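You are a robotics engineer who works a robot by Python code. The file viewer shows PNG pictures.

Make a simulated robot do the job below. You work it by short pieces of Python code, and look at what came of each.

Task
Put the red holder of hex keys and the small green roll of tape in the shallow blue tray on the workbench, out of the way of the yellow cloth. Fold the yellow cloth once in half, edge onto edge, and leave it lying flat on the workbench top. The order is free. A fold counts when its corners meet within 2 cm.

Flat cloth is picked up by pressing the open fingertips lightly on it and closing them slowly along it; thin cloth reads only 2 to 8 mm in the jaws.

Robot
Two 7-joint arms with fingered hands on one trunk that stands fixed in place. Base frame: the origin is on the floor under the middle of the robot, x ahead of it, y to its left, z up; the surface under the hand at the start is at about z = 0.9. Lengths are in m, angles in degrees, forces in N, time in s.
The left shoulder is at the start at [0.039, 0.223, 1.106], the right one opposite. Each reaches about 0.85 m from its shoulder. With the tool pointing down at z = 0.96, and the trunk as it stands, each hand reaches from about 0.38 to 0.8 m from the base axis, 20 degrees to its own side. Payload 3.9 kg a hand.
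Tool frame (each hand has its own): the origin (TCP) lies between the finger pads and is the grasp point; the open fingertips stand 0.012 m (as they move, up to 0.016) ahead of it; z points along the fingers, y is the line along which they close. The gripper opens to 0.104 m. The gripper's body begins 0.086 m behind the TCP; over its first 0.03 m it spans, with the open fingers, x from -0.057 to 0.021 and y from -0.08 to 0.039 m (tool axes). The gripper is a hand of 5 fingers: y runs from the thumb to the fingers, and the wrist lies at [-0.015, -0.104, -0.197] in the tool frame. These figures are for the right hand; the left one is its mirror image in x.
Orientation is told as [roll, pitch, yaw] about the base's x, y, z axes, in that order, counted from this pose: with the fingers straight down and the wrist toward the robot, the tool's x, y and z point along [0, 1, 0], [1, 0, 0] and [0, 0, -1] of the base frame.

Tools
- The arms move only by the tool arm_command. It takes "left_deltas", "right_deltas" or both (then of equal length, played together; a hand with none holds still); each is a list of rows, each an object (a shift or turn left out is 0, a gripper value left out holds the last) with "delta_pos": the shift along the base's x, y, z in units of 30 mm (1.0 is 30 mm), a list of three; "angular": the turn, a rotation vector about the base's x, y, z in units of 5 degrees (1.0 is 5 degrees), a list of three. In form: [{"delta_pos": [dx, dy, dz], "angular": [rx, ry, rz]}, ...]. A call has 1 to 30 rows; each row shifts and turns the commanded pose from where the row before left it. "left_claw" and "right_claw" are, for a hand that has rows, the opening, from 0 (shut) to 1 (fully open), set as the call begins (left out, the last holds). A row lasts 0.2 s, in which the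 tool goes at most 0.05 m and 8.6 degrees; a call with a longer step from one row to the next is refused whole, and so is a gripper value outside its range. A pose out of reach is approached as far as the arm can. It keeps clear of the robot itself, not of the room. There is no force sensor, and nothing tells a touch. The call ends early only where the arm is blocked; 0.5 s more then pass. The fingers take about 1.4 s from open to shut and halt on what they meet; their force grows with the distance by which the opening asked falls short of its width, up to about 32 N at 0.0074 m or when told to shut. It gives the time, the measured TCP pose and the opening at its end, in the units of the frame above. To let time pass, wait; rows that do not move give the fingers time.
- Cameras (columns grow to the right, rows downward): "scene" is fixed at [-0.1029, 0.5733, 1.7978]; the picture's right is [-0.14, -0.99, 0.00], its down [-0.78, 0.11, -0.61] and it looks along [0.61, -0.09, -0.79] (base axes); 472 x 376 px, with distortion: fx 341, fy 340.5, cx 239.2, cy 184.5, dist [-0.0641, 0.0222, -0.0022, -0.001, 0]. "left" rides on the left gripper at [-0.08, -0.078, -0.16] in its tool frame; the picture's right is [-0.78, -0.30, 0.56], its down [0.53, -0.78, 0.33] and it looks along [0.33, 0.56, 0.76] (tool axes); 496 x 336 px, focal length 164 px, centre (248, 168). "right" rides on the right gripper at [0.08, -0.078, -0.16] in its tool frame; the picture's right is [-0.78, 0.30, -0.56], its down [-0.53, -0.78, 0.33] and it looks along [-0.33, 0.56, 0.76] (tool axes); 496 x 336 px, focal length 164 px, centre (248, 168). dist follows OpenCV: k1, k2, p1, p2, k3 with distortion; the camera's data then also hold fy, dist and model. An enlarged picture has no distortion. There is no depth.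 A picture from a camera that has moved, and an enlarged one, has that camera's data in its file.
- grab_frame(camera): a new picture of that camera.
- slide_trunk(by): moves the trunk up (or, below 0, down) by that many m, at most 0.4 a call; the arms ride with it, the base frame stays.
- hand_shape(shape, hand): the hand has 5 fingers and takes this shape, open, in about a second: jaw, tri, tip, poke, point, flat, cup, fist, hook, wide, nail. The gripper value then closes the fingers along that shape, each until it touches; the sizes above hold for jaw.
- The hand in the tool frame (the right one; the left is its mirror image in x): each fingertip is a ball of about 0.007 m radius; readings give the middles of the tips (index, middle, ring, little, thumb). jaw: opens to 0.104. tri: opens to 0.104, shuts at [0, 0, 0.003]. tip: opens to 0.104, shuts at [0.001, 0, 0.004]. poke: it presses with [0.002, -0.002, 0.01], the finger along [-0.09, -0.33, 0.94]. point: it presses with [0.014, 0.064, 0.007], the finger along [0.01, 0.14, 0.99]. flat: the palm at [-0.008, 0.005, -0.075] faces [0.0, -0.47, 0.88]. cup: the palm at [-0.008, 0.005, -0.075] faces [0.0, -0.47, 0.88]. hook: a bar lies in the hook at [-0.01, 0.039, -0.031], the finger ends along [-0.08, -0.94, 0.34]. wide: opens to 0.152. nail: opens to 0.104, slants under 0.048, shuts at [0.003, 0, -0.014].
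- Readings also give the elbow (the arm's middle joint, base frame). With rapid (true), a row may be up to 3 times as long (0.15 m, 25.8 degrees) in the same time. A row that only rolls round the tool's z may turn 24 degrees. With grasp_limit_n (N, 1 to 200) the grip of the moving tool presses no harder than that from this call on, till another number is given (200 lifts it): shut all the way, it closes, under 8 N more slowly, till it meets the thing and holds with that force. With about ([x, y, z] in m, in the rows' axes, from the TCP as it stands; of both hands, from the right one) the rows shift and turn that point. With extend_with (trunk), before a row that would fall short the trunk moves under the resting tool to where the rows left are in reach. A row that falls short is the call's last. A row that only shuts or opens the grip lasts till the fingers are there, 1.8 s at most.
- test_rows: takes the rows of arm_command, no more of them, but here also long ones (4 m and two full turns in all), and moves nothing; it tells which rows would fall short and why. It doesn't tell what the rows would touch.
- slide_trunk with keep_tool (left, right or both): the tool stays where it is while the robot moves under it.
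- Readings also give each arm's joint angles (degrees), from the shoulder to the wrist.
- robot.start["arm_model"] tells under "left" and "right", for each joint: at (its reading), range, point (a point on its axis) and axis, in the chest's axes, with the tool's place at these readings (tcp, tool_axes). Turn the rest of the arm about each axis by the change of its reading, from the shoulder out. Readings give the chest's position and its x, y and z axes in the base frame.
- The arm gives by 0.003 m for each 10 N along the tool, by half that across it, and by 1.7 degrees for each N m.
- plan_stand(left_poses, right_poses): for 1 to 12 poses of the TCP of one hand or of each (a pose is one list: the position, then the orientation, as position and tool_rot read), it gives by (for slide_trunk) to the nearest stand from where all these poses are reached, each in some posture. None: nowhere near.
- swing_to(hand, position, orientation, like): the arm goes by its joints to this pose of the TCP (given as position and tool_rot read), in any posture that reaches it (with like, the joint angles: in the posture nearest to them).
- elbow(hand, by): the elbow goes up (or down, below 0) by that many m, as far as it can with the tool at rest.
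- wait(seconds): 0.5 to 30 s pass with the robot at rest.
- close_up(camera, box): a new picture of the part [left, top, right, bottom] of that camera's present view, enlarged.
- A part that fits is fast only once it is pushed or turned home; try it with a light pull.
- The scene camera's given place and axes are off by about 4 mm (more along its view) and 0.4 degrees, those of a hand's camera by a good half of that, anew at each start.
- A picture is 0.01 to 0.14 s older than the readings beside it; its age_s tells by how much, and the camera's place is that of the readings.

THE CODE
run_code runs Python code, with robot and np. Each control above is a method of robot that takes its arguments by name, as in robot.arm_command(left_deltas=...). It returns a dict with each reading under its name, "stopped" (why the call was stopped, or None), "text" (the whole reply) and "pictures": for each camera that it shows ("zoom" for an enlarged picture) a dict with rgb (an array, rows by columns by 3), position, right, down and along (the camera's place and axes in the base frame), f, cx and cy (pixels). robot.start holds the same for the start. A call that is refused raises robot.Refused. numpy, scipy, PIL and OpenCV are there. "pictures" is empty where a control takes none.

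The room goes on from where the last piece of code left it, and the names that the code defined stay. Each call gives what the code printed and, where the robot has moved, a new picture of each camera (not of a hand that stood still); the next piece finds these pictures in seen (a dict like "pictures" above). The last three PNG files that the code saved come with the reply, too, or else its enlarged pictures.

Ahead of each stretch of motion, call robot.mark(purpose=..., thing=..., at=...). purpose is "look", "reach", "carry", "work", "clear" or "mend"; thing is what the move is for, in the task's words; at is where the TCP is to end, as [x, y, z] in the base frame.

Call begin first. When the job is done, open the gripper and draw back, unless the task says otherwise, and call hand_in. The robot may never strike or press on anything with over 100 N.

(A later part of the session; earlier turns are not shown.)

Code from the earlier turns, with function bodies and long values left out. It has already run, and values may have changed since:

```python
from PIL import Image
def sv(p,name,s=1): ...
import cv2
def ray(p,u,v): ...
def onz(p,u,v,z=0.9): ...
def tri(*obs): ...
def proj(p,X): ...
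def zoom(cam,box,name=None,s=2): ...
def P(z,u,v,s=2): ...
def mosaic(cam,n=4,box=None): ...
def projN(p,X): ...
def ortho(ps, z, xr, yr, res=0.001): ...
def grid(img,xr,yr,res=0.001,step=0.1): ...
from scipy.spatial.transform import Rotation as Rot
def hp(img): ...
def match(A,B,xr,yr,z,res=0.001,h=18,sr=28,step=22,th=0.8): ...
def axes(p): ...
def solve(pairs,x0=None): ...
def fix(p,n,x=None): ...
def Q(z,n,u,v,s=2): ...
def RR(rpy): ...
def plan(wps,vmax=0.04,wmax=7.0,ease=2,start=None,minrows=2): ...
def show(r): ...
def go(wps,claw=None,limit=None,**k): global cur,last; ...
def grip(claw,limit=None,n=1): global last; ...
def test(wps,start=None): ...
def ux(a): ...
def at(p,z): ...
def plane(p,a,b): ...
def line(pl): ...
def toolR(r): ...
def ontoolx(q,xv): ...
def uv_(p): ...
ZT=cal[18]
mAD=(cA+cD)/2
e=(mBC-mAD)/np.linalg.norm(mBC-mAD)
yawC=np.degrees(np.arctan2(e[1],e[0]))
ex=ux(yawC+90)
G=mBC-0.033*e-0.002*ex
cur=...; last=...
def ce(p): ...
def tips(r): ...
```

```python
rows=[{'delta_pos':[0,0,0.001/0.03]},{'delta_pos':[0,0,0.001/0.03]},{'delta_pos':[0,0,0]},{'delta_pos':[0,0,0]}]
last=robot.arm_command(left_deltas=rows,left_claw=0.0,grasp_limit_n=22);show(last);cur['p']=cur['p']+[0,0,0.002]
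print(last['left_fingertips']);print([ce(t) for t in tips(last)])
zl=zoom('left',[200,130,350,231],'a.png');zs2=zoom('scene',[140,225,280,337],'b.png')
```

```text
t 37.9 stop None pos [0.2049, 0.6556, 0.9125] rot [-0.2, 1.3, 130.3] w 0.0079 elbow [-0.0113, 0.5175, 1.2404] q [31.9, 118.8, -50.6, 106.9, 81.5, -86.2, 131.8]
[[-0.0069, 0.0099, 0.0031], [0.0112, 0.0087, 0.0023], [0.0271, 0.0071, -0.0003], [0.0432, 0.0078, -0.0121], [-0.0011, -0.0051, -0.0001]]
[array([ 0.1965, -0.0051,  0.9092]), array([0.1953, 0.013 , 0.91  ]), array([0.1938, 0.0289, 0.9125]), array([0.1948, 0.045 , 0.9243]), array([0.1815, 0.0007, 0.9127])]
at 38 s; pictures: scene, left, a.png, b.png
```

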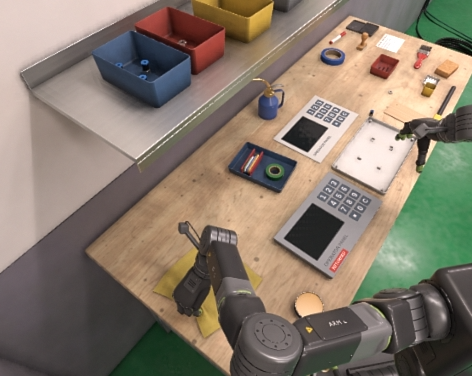

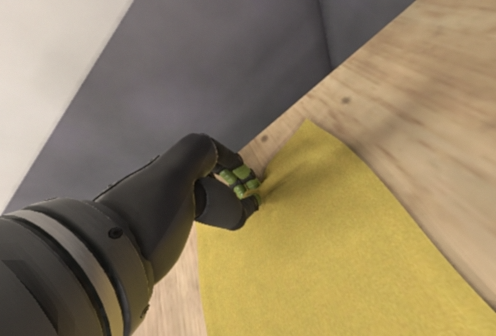

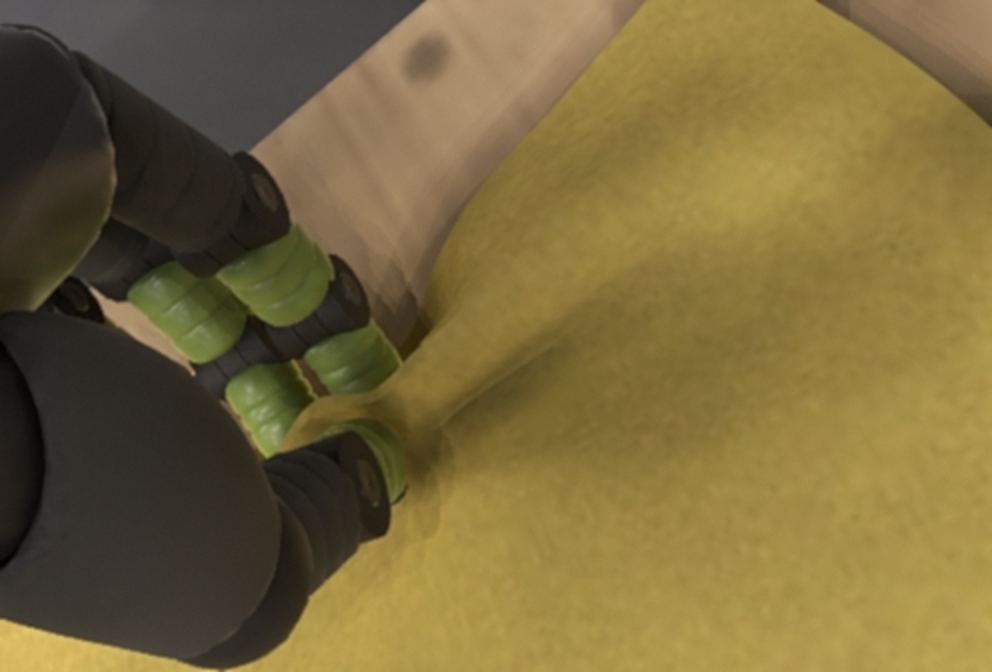

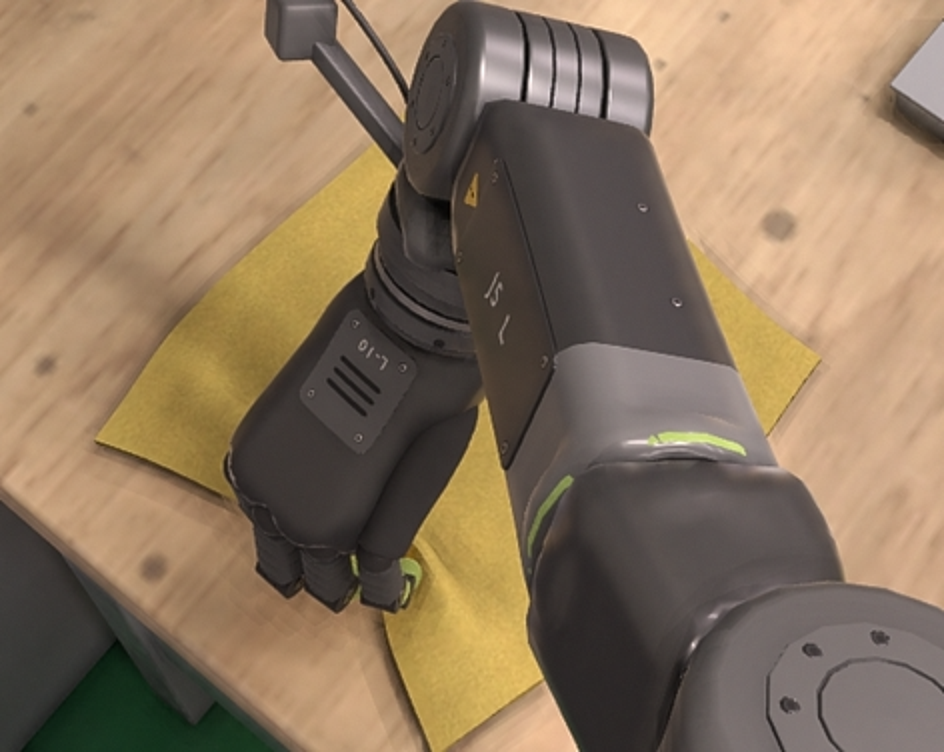

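```python
def cp(a,b,z): return at(mAD+a*e+b*ex,z)
print(ce(cur['p']),'D',ce(onz(*Q(zs2,'scene',821,360),ZT+.003)))
robot.mark(purpose='work',thing='yellow cloth',at=cp(0.04,-0.002,0.935).tolist())
go([(cp(0.175,-0.002,0.94),[0,-2,yawC]),(cp(0.148,-0.002,0.975),[0,-10,yawC]),(cp(0.112,-0.002,0.995),[0,-20,yawC])],vmax=0.016,wmax=4,ease=1)
print(last['left_fingertips'])
zl=zoom('left',[150,90,450,293],'a.png');zs2=zoom('scene',[140,225,280,337],'b.png')
```

```text
[ 0.1868 -0.002   0.9108] D [0.0169 0.1067 0.9041]
t 41.0 stop None pos [0.2539, 0.5988, 0.9972] rot [-0.1, -19.9, 130.3] w 0.0023 elbow [0.0948, 0.4702, 1.3119] q [-4.0, 131.5, -16.3, 110.4, 90.1, -100.6, 145.1]
[[-0.0075, 0.0099, 0.0052], [0.0109, 0.0082, 0.0041], [0.0269, 0.0017, -0.0004], [0.0425, 0.0052, -0.012], [-0.0014, -0.0044, 0.0014]]
at 42 s; pictures: scene, left, a.png, b.png
```

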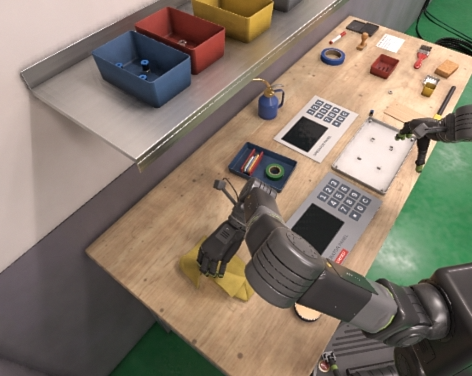

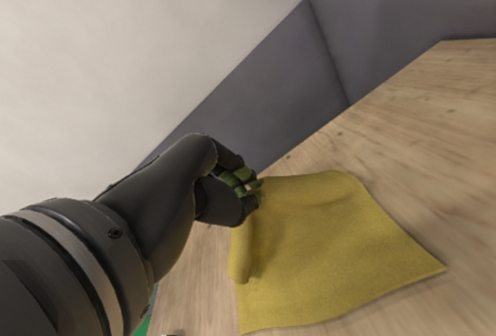

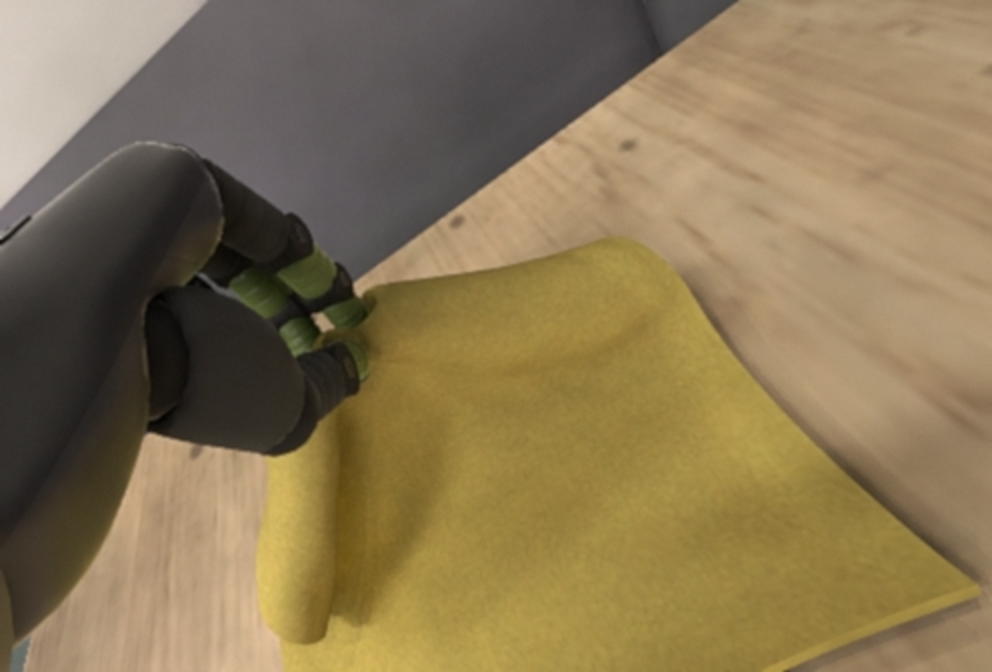

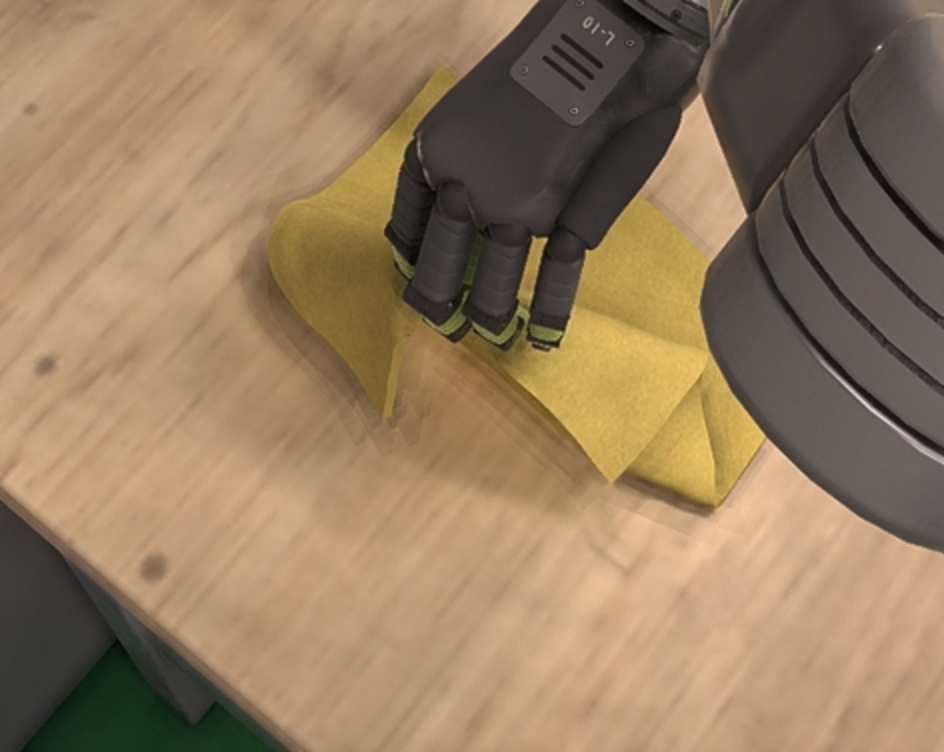

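```python
Lq=robot.grab_frame(camera='left')['pictures']['left']
print('A',ce(onz(*Q(zl,'left',978,590),ZT+.003)),ce(onz(*Q(zs2,'scene',441,68),ZT+.003)),'D',ce(onz(fix(Lq,'left'),240.5,334,ZT+.003)))
for z in (0.904,0.92,0.94): print(z,'B',ce(onz(*Q(zs2,'scene',386,420),z)),'C',ce(onz(*Q(zs2,'scene',612,483),z)))
print('crease C side',ce(onz(*Q(zs2,'scene',716,505),.905)),[ce(t) for t in tips(last)])
za=zoom('left',[215,150,315,218],'a.png');zb_=zoom('scene',[172,240,262,312],'b.png')
```

```text
A [ 0.0216 -0.1096  0.9041] [ 0.0244 -0.1103  0.9041] D [0.0151 0.1078 0.9041]
0.904 B [ 0.1555 -0.0113  0.904 ] C [0.1131 0.0759 0.904 ]
0.92 B [ 0.1586 -0.0059  0.92  ] C [0.117  0.0798 0.92  ]
0.94 B [0.1626 0.0009 0.94  ] C [0.1218 0.0846 0.94  ]
crease C side [0.0922 0.1134 0.905 ] [array([ 0.1227, -0.0063,  0.9957]), array([0.1208, 0.0122, 0.9961]), array([0.1131, 0.0282, 0.9981]), array([0.1125, 0.0438, 1.0102]), array([ 0.108 , -0.0001,  0.9944])]
at 44 s; pictures: a.png, b.png
```

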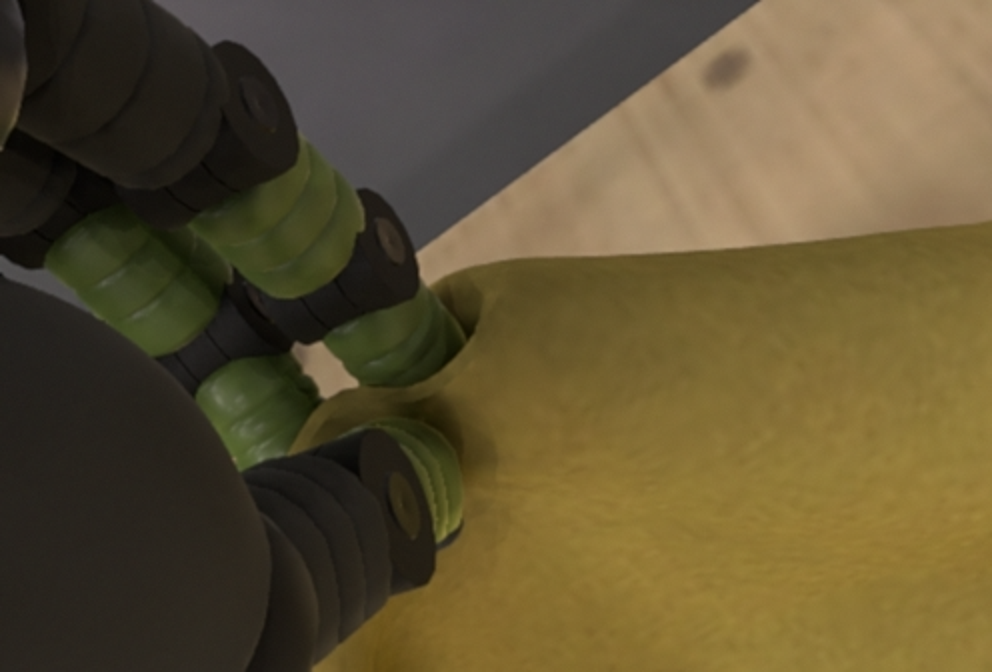

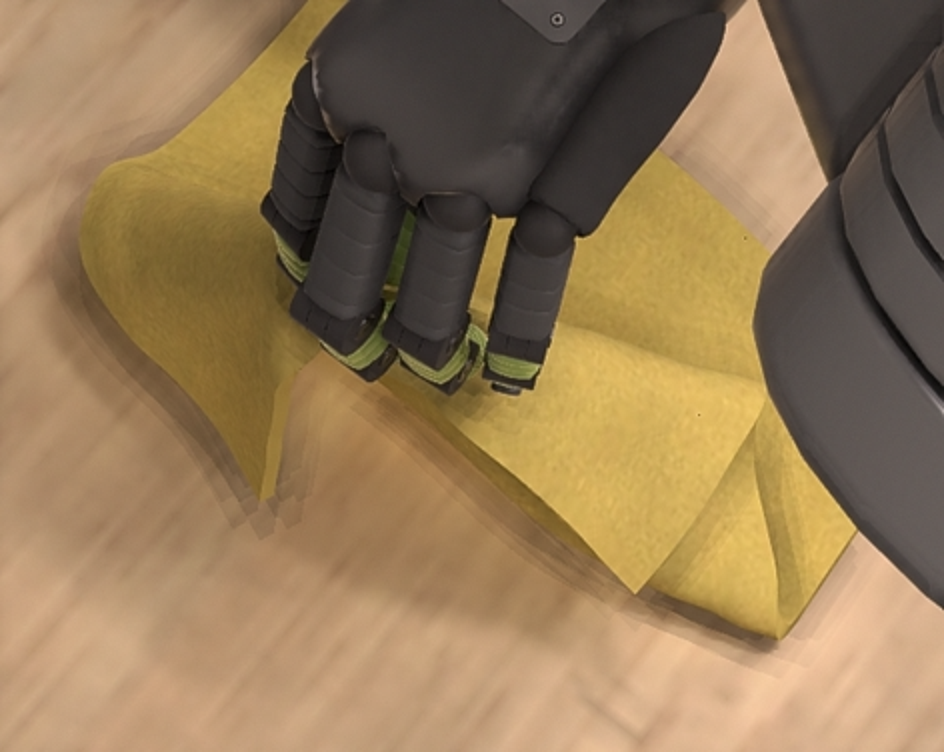

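```python
go([(cp(0.082,-0.002,0.978),[0,-27,yawC]),(cp(0.058,-0.002,0.952),[0,-33,yawC])],vmax=0.014,wmax=4,ease=1)
zl=zoom('left',[150,90,450,293],'a.png');zs2=zoom('scene',[160,220,280,316],'b.png')
```

```text
t 45.7 stop None pos [0.2897, 0.5582, 0.9551] rot [0.0, -33.1, 130.5] w 0.0001 elbow [0.204, 0.4449, 1.2848] q [-31.7, 137.6, -0.3, 107.2, 94.3, -105.2, 159.1]
at 46 s; pictures: scene, left, a.png, b.png
```

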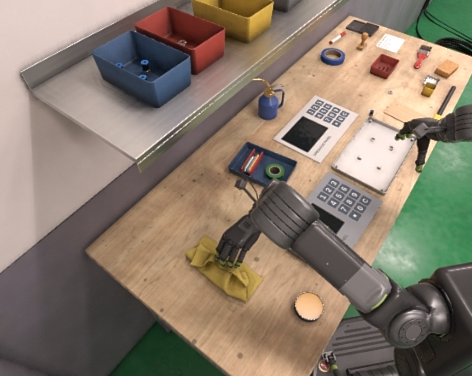

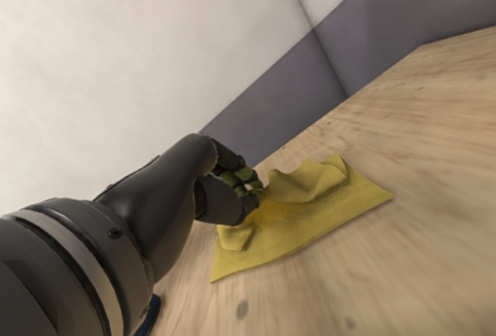

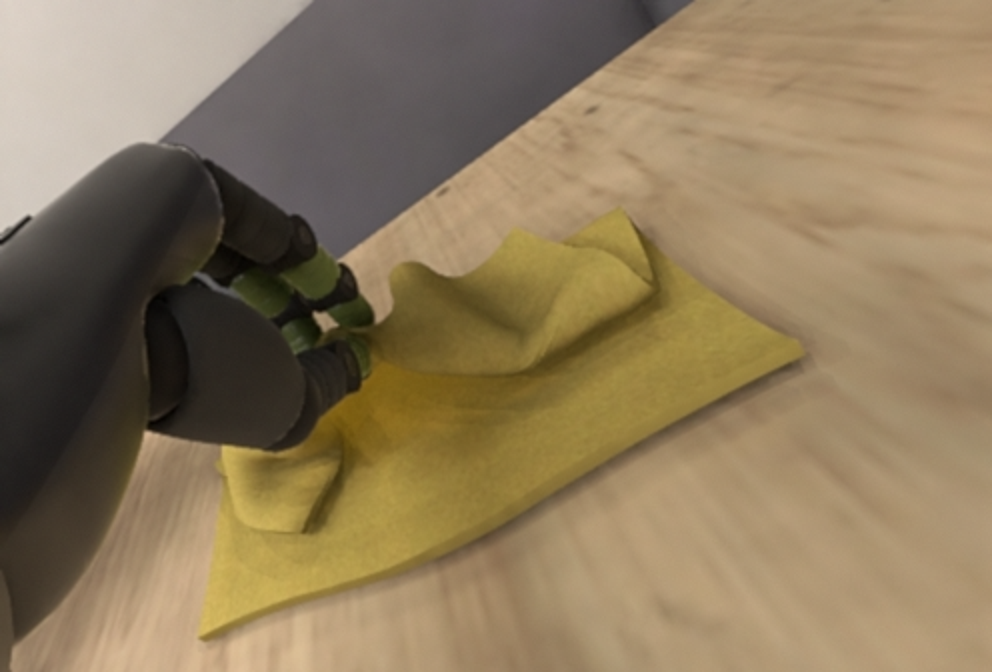

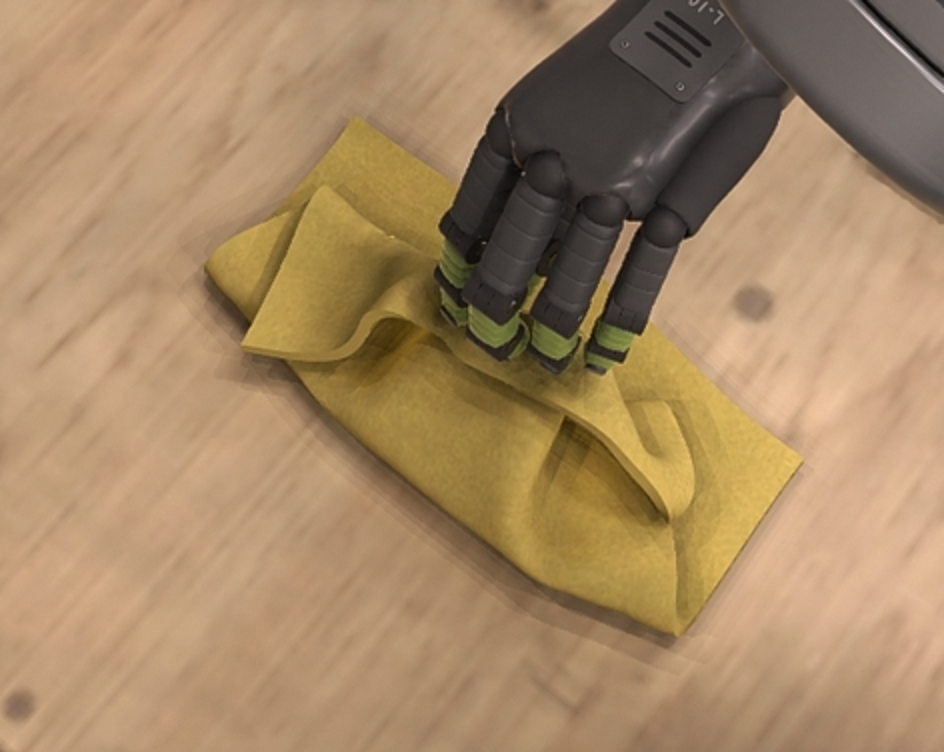

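```python
print('A',ce(onz(*Q(zl,'left',805,350),ZT+.003)),ce(onz(*Q(zs2,'scene',357,116),ZT+.003)),'D',ce(onz(*Q(zl,'left',200,637),ZT+.003)),ce(onz(*Q(zs2,'scene',803,461),ZT+.003)))
x,r_=tri(Q(zl,'left',517,229),Q(zs2,'scene',245,347));print('B',ce(x),r_)
x,r_=tri(Q(zl,'left',655,287),Q(zs2,'scene',324,185));print('B roll',ce(x),r_)
print('crease',[ce(onz(*Q(zs2,'scene',*q),.906)) for q in [(205,268),(320,402),(430,497),(545,585),(678,636)]])
for z in (0.915,0.93,0.945): print(z,'C',ce(onz(*Q(zs2,'scene',672,520),z)))
print(last['left_fingertips'],[ce(t) for t in tips(last)])
za=zoom('left',[200,170,320,285],'a.png');zb_=zoom('scene',[200,250,275,310],'b.png');zc_=zoom('left',[240,140,380,235],'c.png')
```

```text
A [ 0.0226 -0.1114  0.9041] [ 0.0234 -0.1111  0.9041] D [0.0159 0.1064 0.9041] [0.0167 0.1065 0.9041]
B [ 0.1226 -0.0678  0.9208] [0.0005489778314046306, 0.0005489778314047643]
B roll [ 0.0564 -0.0942  0.9153] [0.0003156175632147613, 0.0003156175632148514]
crease [array([ 0.1072, -0.1073,  0.906 ]), array([ 0.1157, -0.0376,  0.906 ]), array([0.1148, 0.0166, 0.906 ]), array([0.111 , 0.0681, 0.906 ]), array([0.0938, 0.114 , 0.906 ])]
0.915 C [0.0672 0.0881 0.915 ]
0.93 C [0.0717 0.0916 0.93  ]
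0.945 C [0.0761 0.095  0.945 ]
[[-0.0097, 0.009, 0.0051], [0.0109, 0.0082, 0.0041], [0.0263, 0.0007, 0.0], [0.0425, 0.0033, -0.0129], [-0.0024, -0.0044, 0.0016]] [array([ 0.0679, -0.0094,  0.9557]), array([0.0666, 0.0112, 0.9561]), array([0.058 , 0.0266, 0.9555]), array([0.0531, 0.0428, 0.9677]), array([ 0.0547, -0.0021,  0.9514])]
at 46 s; pictures: a.png, b.png, c.png
```

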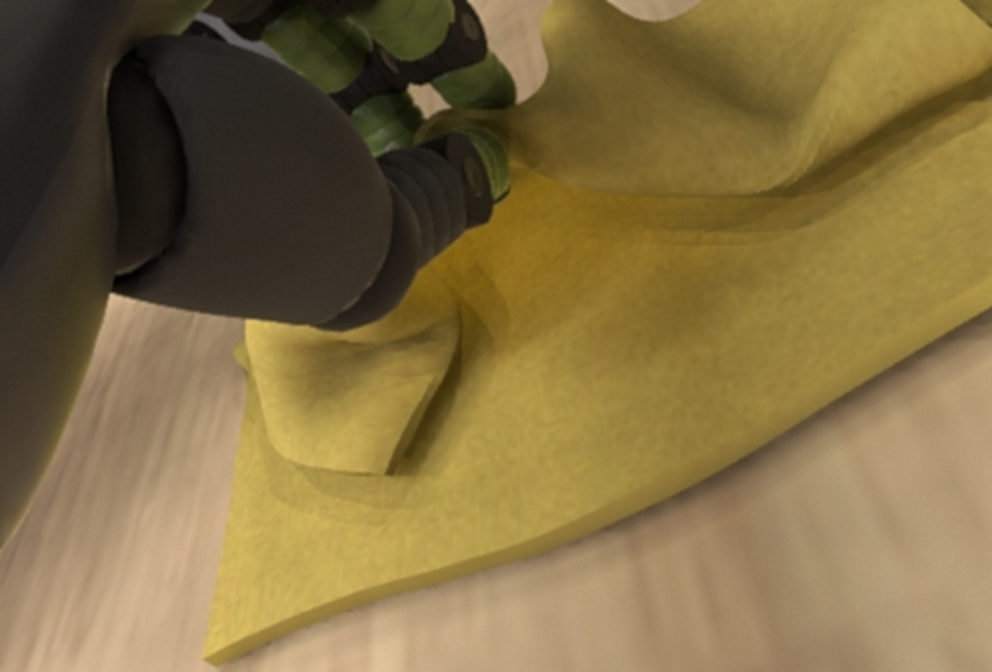

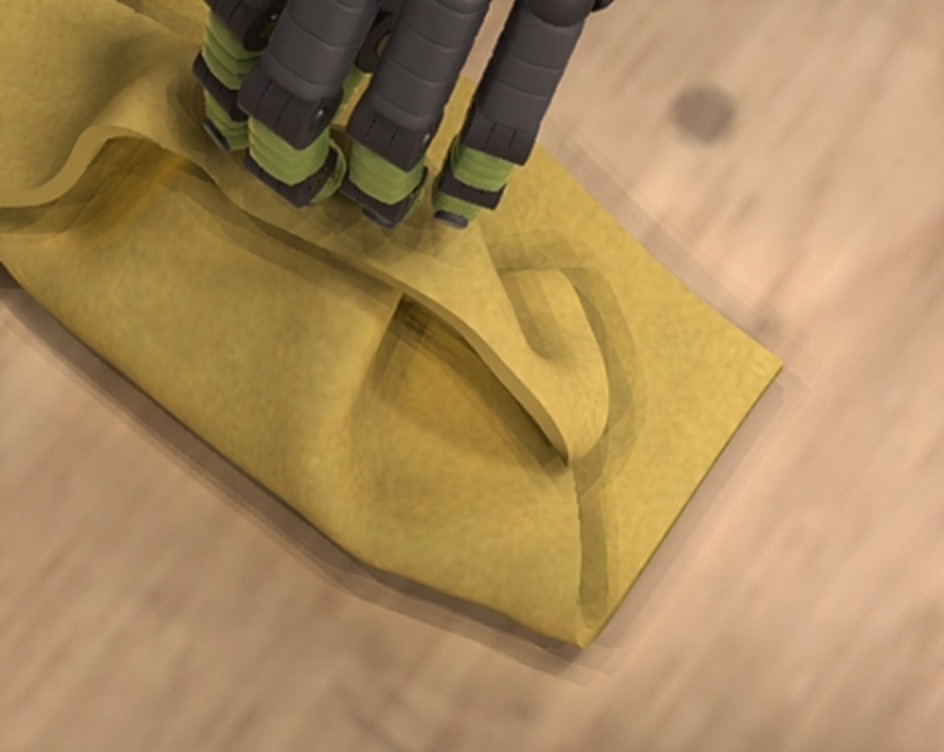

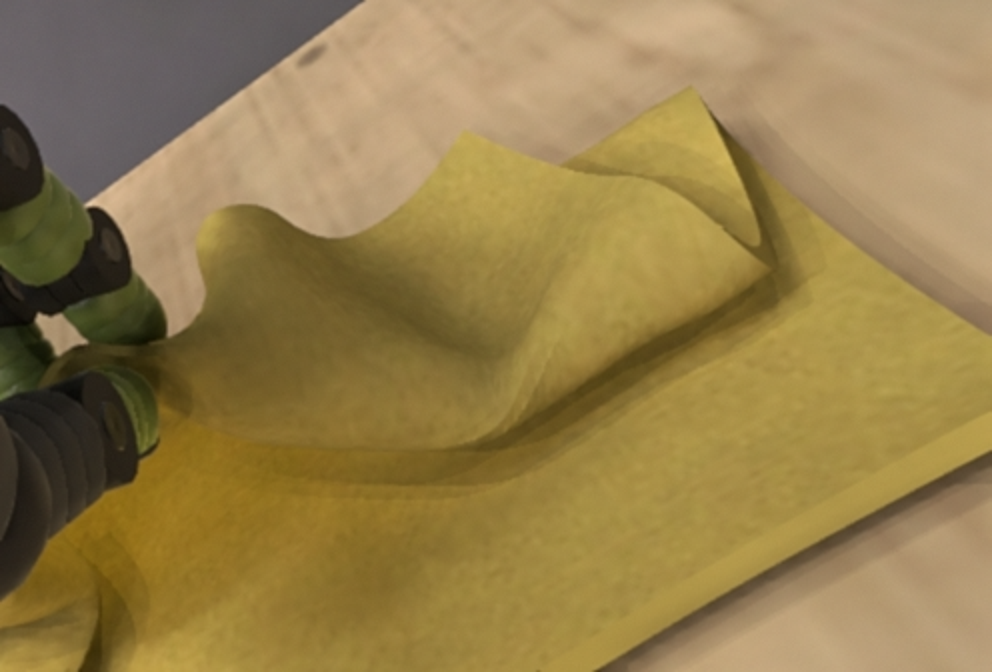

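```python
go([(cp(0.062,0.004,0.929),[0,-33,yawC])],vmax=0.009,wmax=4,ease=1)
zl=zoom('left',[170,120,420,289],'a.png');zs2=zoom('scene',[170,228,280,316],'b.png')
```

```text
t 46.9 stop None pos [0.2817, 0.5564, 0.9308] rot [0.0, -32.9, 130.5] w 0.0001 elbow [0.2076, 0.4496, 1.2716] q [-34.8, 136.5, -0.1, 108.1, 93.4, -103.5, 162.2]
at 47 s; pictures: scene, left, a.png, b.png
```

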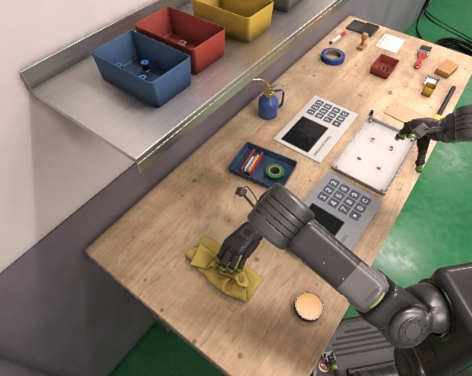

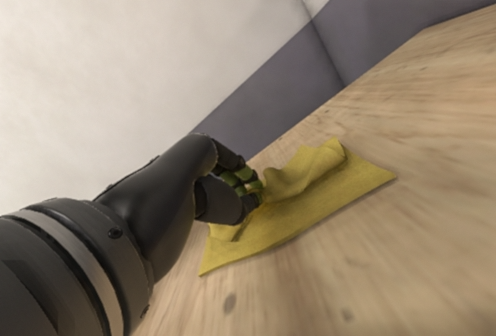

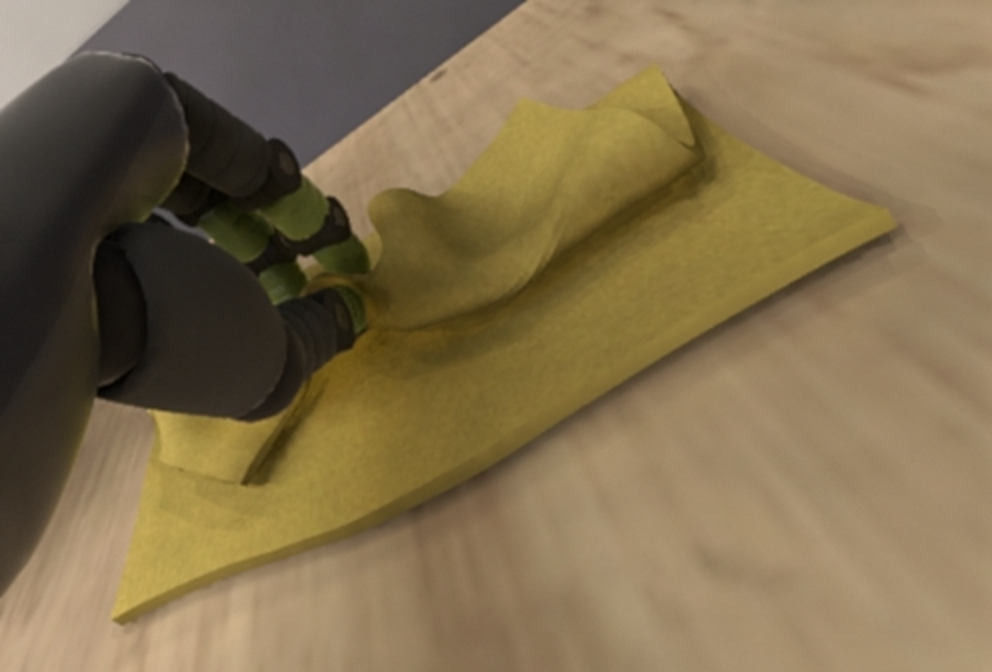

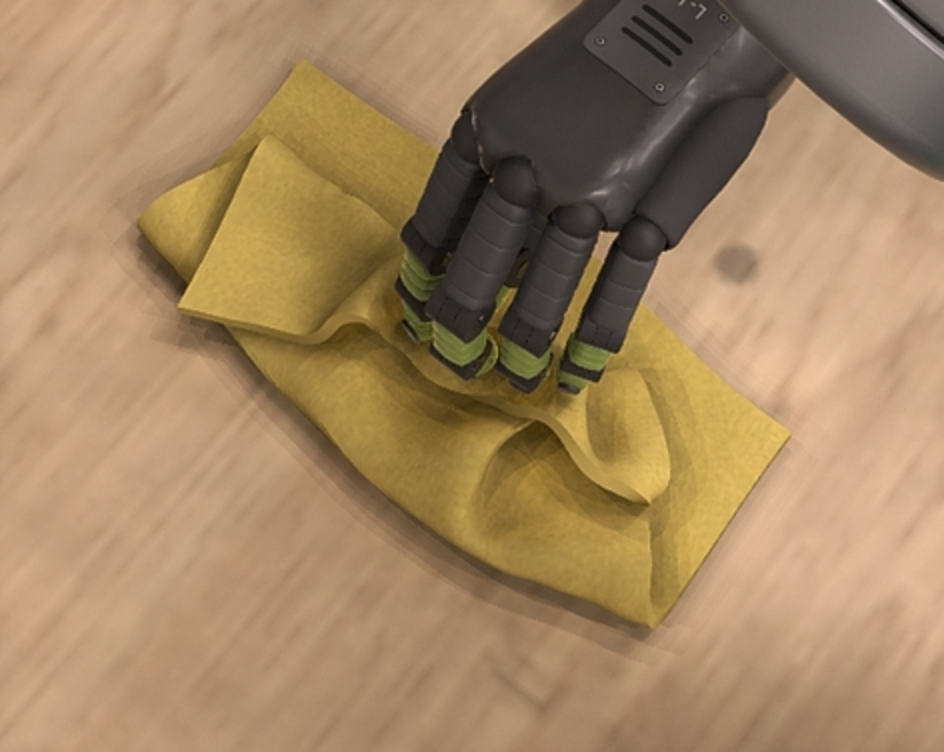

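```python
robot.mark(purpose='clear',thing='yellow cloth',at=cp(0.05,-0.05,0.985).tolist())
go([(cp(0.060,0.004,0.934),[0,-33,yawC])],claw=0.24,vmax=0.002,ease=0)
go([(cp(0.052,0.0,0.96),[0,-26,yawC-3]),(cp(0.06,-0.06,0.985),[0,-8,110])],vmax=0.022,wmax=6,ease=1)
zl=zoom('left',[170,120,420,289],'a.png');zs2=zoom('scene',[170,228,280,316],'b.png')
```

```text
t 48.0 stop None pos [0.2846, 0.5553, 0.9359] rot [0.0, -32.9, 130.4] w 0.0252 elbow [0.2046, 0.4464, 1.279] q [-34.1, 136.8, 0.0, 108.1, 93.7, -103.9, 161.7]
t 50.0 stop None pos [0.3311, 0.5975, 0.988] rot [-0.2, -7.9, 110.1] w 0.0245 elbow [0.0826, 0.4922, 1.2875] q [-1.8, 125.3, -10.0, 106.6, 83.0, -90.5, 127.5]
at 50 s; pictures: scene, left, a.png, b.png
```

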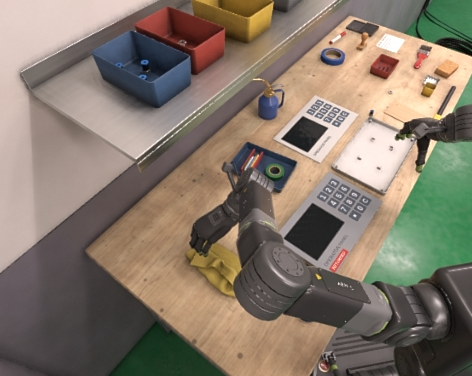

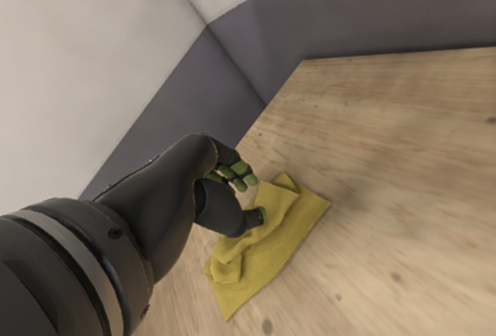

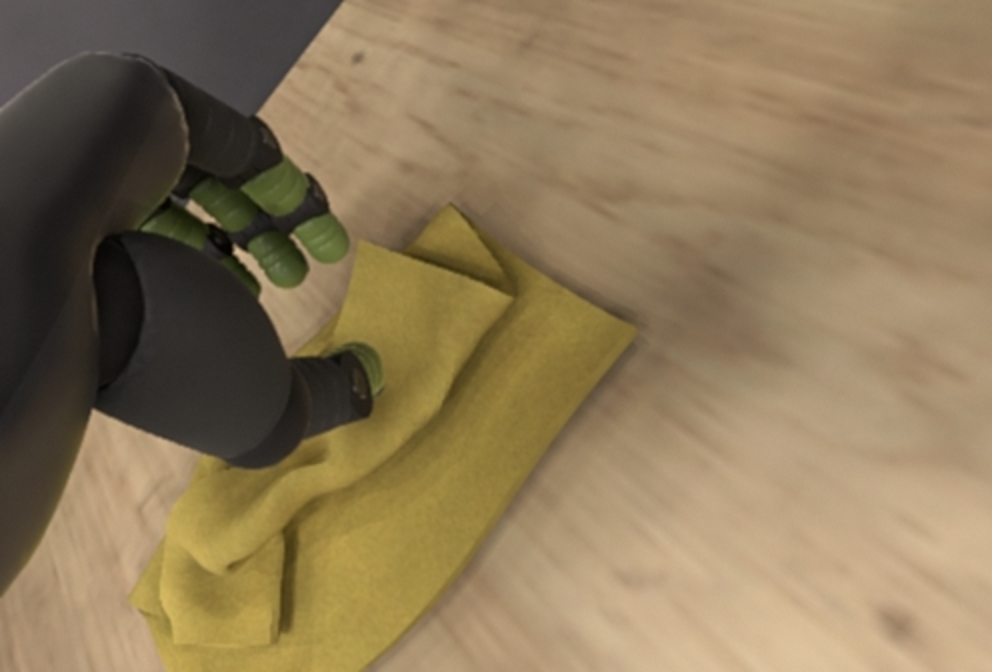

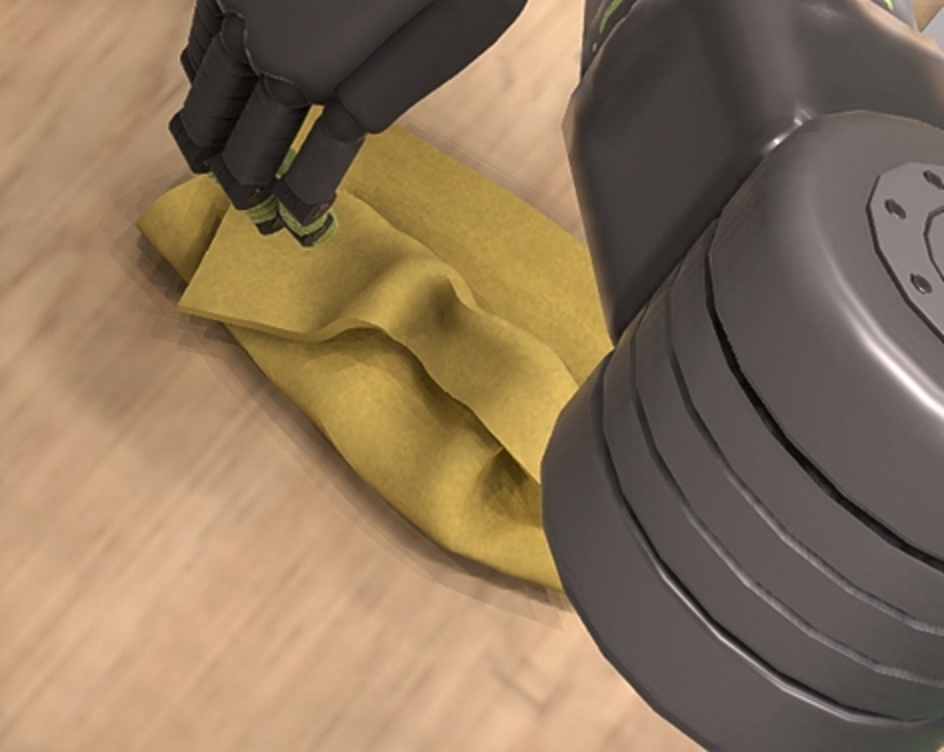

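```python
x,r_=tri(Q(zl,'left',358,240),Q(zs2,'scene',180,306));print('B',ce(x),r_)
x,r_=tri(Q(zl,'left',451,203),Q(zs2,'scene',138,222));print('crease B side',ce(x),r_)
print('roll',ce(onz(*Q(zl,'left',514,296),.915)),'A',ce(onz(*Q(zl,'left',637,331),.904)))
za=zoom('left',[235,160,335,228],'a.png');zb_=zoom('scene',[178,238,248,294],'b.png');zc_=zoom('left',[175,220,295,301],'c.png')
```

```text
B [ 0.1222 -0.0677  0.9234] [0.0001854384106118391, 0.00018543841061189587]
crease B side [ 0.1078 -0.1054  0.9115] [0.00028194695867870666, 0.0002819469586789906]
roll [ 0.0568 -0.0931  0.915 ] A [ 0.0222 -0.111   0.904 ]
at 50 s; pictures: a.png, b.png, c.png
```

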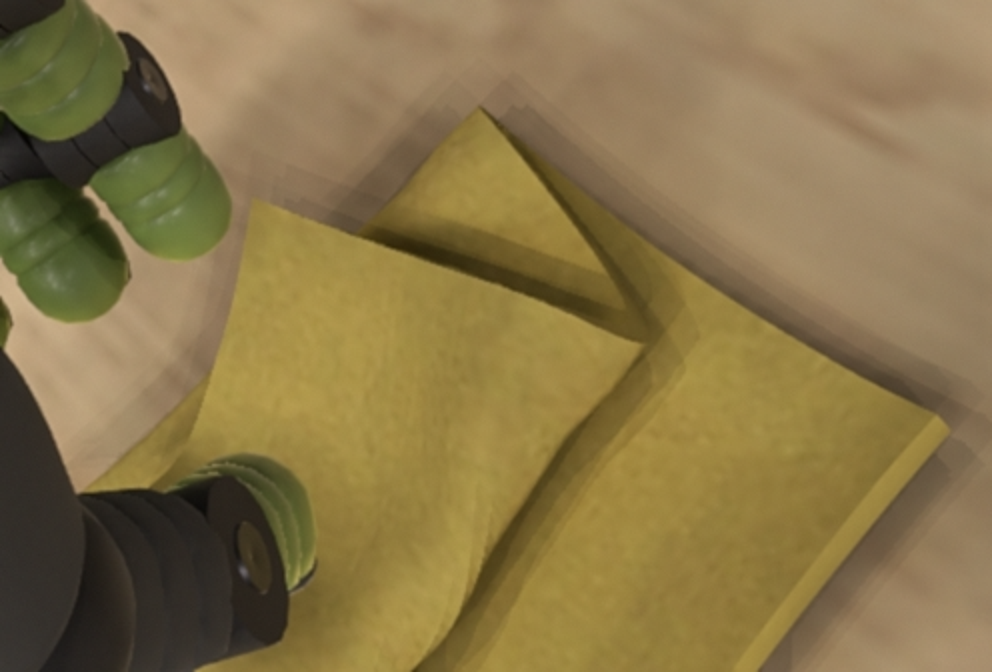

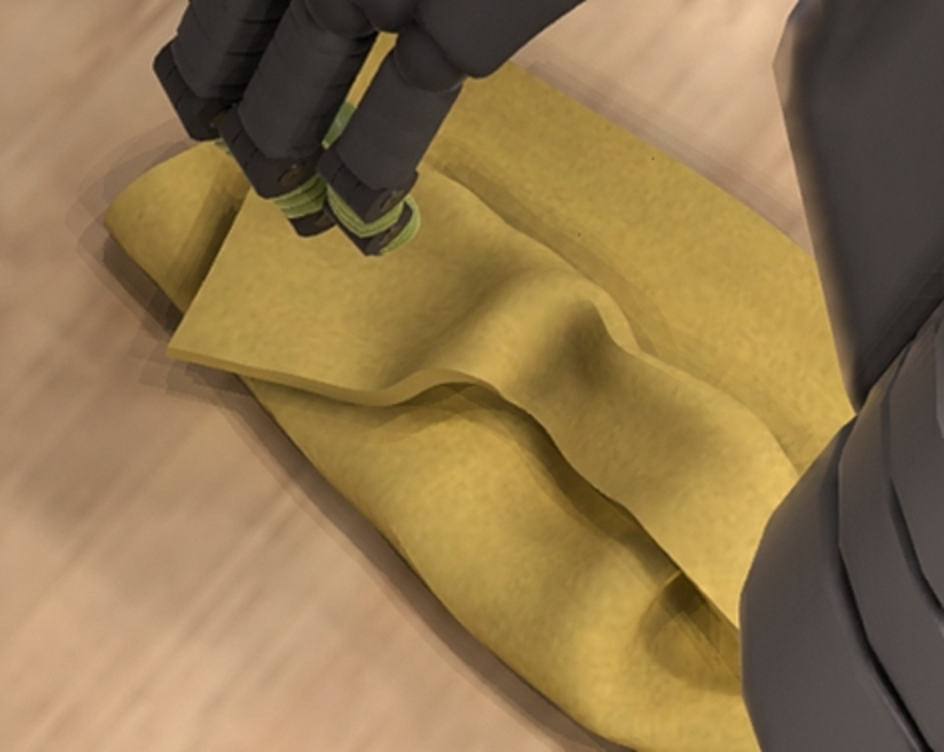

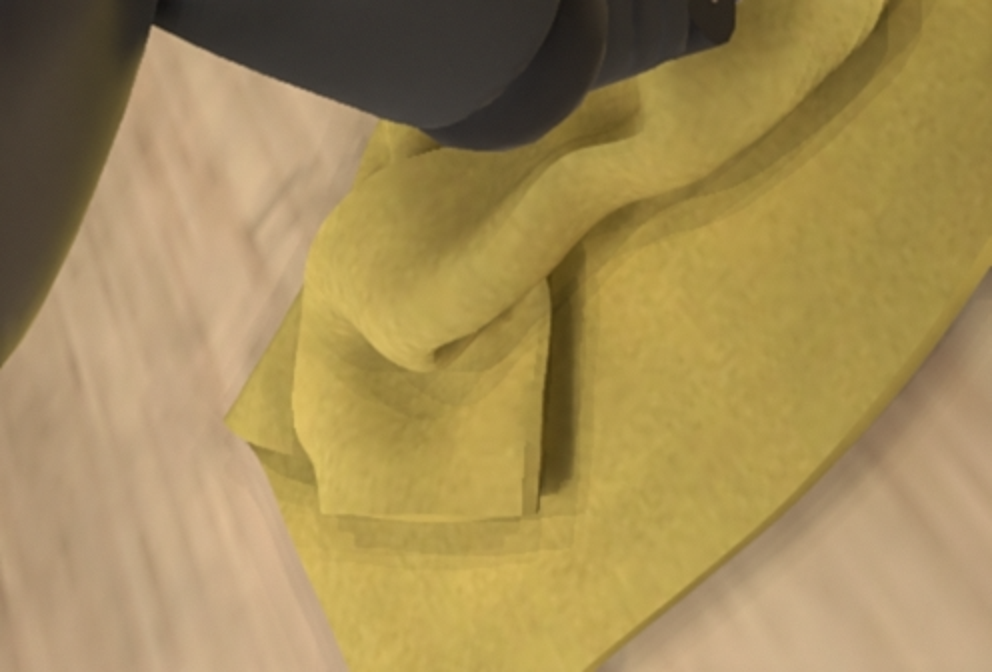

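```python
for nm,a,b in (('tip',(322,515),(652,503)),('tip2',(295,420),(652,503)),('roll',(538,512),(650,372)),('crease',(224,418),(652,627))):
    x,r_=tri(Q(zc_,'left',*a),Q(zs2,'scene',*b));print(nm,ce(x),r_)
zd=zoom('left',[195,250,255,291],'a.png')
# epipolar marks of the earlier scene tip
im=cv2.resize(np.asarray(zd['rgb']).astype(np.uint8),None,fx=2,fy=2,interpolation=cv2.INTER_CUBIC)
for uv,col in (((652,503),(255,0,0)),((650,372),(0,0,255)),((668,480),(0,255,0))):
  for z in np.arange(0.905,0.945,0.005):
    q=proj(fix(zd,'left'),onz(*Q(zs2,'scene',*uv),z))*2;cv2.circle(im,(int(q[0]),int(q[1])),3,col,-1);cv2.putText(im,'%d'%round((z-.9)*1000),(int(q[0])+4,int(q[1])),0,0.4,col,1)
Image.fromarray(im).save('b.png')
```

```text
tip [0.0646 0.0923 0.9164] [0.003577584390041508, 0.0035775843900414553]
tip2 [0.0725 0.0897 0.9241] [0.0035032469369682645, 0.0035032469369683113]
roll [0.0343 0.0581 0.9099] [0.0021434477383625796, 0.0021434477383625817]
crease [0.0959 0.1149 0.9116] [8.843425925701394e-05, 8.84342592570119e-05]
at 50 s; pictures: a.png, b.png
```

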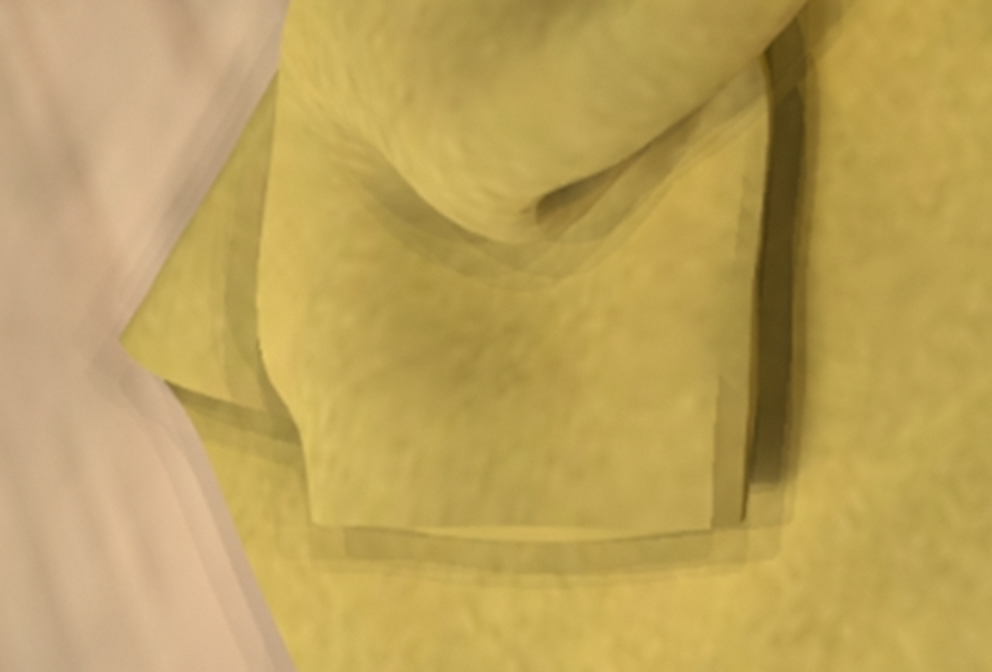

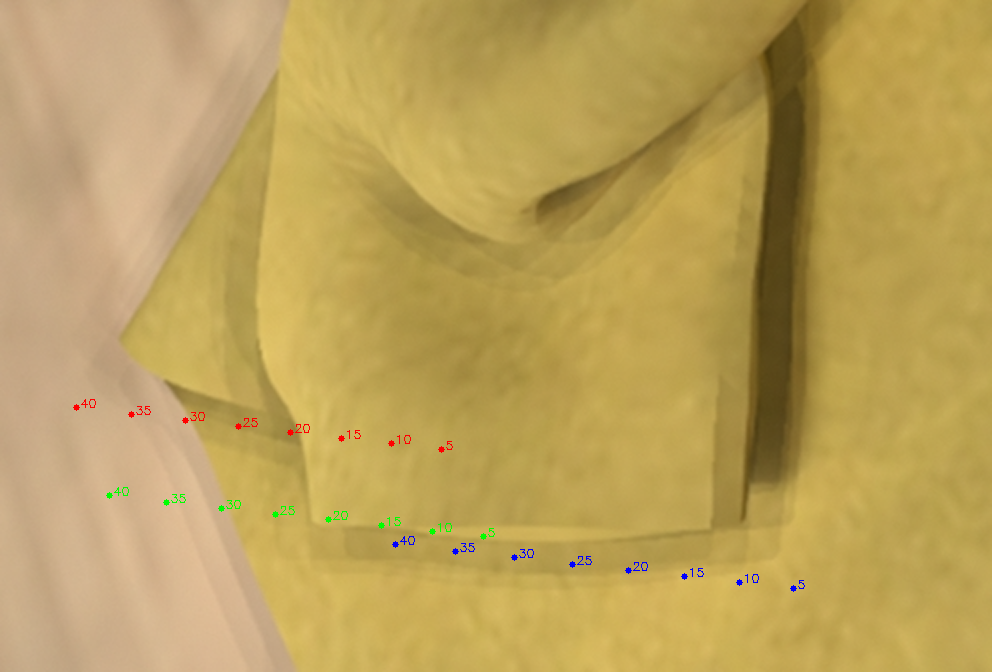

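```python
for yaw in (25,40):
  for pit in (-10,-20,-30):
    print(yaw,pit);s=robot.test_rows
    test([(cp(0.068,0.09,0.97),[0,pit,yaw]),(cp(0.068,0.088,0.922),[0,pit,yaw]),(cp(0.12,0.10,0.95),[0,pit,yaw]),(cp(0.22,0.10,0.925),[0,pit/2,10])])
print(last['trunk travel left (down, up)'],last['chest position'])
```

```text
25 -10
left hand would fall short: row 3, 4 (row 3: joint 2 at its end (1 is at the shoulder); short by 0.048 m and 0.0 degrees; another posture of the arm reaches the last pose; with extend_with the robot looks for a place from which the rows are in reach)
left fingertips at the last pose, as now bent (base frame): [[0.126, 0.613, 0.924], [0.124, 0.63, 0.924], [0.121, 0.647, 0.928], [0.12, 0.66, 0.94], [0.086, 0.612, 0.922]]
25 -20
left hand would fall short: row 1, 2, 3, 4 (row 1: joint 4 at its end (1 is at the shoulder); short by 0.057 m and 32.0 degrees; another posture of the arm reaches the last pose; with extend_with the robot looks for a place from which the rows are in reach)
left fingertips at the last pose, as now bent (base frame): [[0.126, 0.613, 0.926], [0.124, 0.63, 0.926], [0.121, 0.646, 0.93], [0.118, 0.66, 0.942], [0.086, 0.612, 0.92]]
25 -30
left hand would fall short: row 1, 2, 3, 4 (row 1: joint 4 at its end (1 is at the shoulder); short by 0.073 m and 42.0 degrees; another posture of the arm reaches the last pose; with extend_with the robot looks for a place from which the rows are in reach)
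left fingertips at the last pose, as now bent (base frame): [[0.126, 0.613, 0.928], [0.124, 0.63, 0.928], [0.12, 0.646, 0.932], [0.117, 0.66, 0.944], [0.087, 0.612, 0.918]]
40 -10
left hand would fall short: row 1, 2, 3, 4 (row 1: joint 4 at its end (1 is at the shoulder); short by 0.035 m and 16.0 degrees; another posture of the arm reaches the last pose; with extend_with the robot looks for a place from which the rows are in reach)
left fingertips at the last pose, as now bent (base frame): [[0.126, 0.613, 0.924], [0.124, 0.63, 0.924], [0.121, 0.647, 0.928], [0.12, 0.66, 0.94], [0.086, 0.612, 0.922]]
40 -20
left hand would fall short: row 1, 2, 3, 4 (row 1: joint 4 at its end (1 is at the shoulder); short by 0.058 m and 27.0 degrees; another posture of the arm reaches the last pose; with extend_with the robot looks for a place from which the rows are in reach)
left fingertips at the last pose, as now bent (base frame): [[0.126, 0.613, 0.926], [0.124, 0.63, 0.926], [0.121, 0.646, 0.93], [0.118, 0.66, 0.942], [0.086, 0.612, 0.92]]
40 -30
left hand would fall short: row 1, 2, 3, 4 (row 1: joint 4 at its end (1 is at the shoulder); short by 0.07 m and 33.0 degrees; another posture of the arm reaches the last pose; with extend_with the robot looks for a place from which the rows are in reach)
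left fingertips at the last pose, as now bent (base frame): [[0.126, 0.613, 0.928], [0.124, 0.63, 0.928], [0.12, 0.646, 0.932], [0.117, 0.66, 0.944], [0.087, 0.612, 0.918]]
[-0.225, 0.166] [0.0005, 0.0015, 1.1092]
at 50 s; pictures: scene
```

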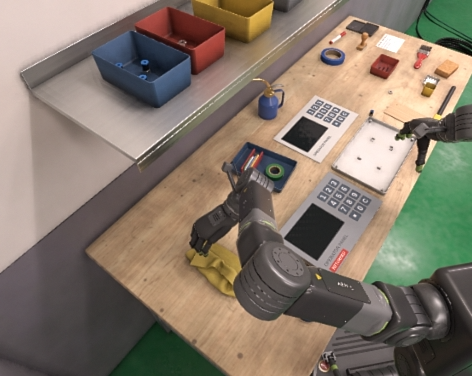

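```python
def tq(wps,start=None):
    s0=start or cur;p=s0['p'];r=s0['r'];rows=[]
    for w in wps:
        pn=np.array(w[0],float);rn=w[1] if isinstance(w[1],Rot) else RR(w[1])
        rows.append({'delta_pos':((pn-p)/0.03).tolist(),'angular':(np.degrees((rn*r.inv()).as_rotvec())/5).tolist()});p,r=pn,rn
    return robot.test_rows(left_deltas=rows)['text'].split('\n')[0][:150]
for yaw in (130,150,165,180,195,210):
  for pit in (0,15,30):
    print(yaw,pit,tq([(cp(0.068,0.085,0.97),[0,pit,yaw]),(cp(0.068,0.085,0.922),[0,pit,yaw]),(cp(0.12,0.10,0.95),[0,pit,yaw]),(cp(0.22,0.10,0.925),[0,pit,yaw])]))
print(robot.plan_stand(left_poses=[[*cp(0.068,0.088,0.922),0,-20,40],[*cp(0.22,0.1,0.92),0,-10,10]])['text'])
```

```text
130 0 every row is in reach
130 15 every row is in reach
130 30 every row is in reach
150 0 every row is in reach
150 15 every row is in reach
150 30 every row is in reach
165 0 every row is in reach
165 15 every row is in reach
165 30 every row is in reach
180 0 every row is in reach
180 15 every row is in reach
180 30 every row is in reach
195 0 every row is in reach
195 15 left hand would fall short: row 1 (row 1: joint 2, 7 at its end (1 is at the shoulder); short by 0.008 m and 4.0 degrees; another posture of the arm r
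195 30 left hand would fall short: row 1, 2, 3 (row 1: joint 2, 7 at its end (1 is at the shoulder); short by 0.018 m and 11.0 degrees; another posture of th
210 0 left hand would fall short: row 1, 2 (row 1: joint 2, 7 at its end (1 is at the shoulder); short by 0.015 m and 10.0 degrees; another posture of the a
210 15 left hand would fall short: row 1, 2, 3 (row 1: joint 2, 7 at its end (1 is at the shoulder); short by 0.03 m and 20.0 degrees; another posture of the
210 30 left hand would fall short: row 1, 2, 3, 4 (row 1: joint 2, 7 at its end (1 is at the shoulder); short by 0.042 m and 30.0 degrees; another posture of
by: 0.1
at 50 s; pictures: scene
```

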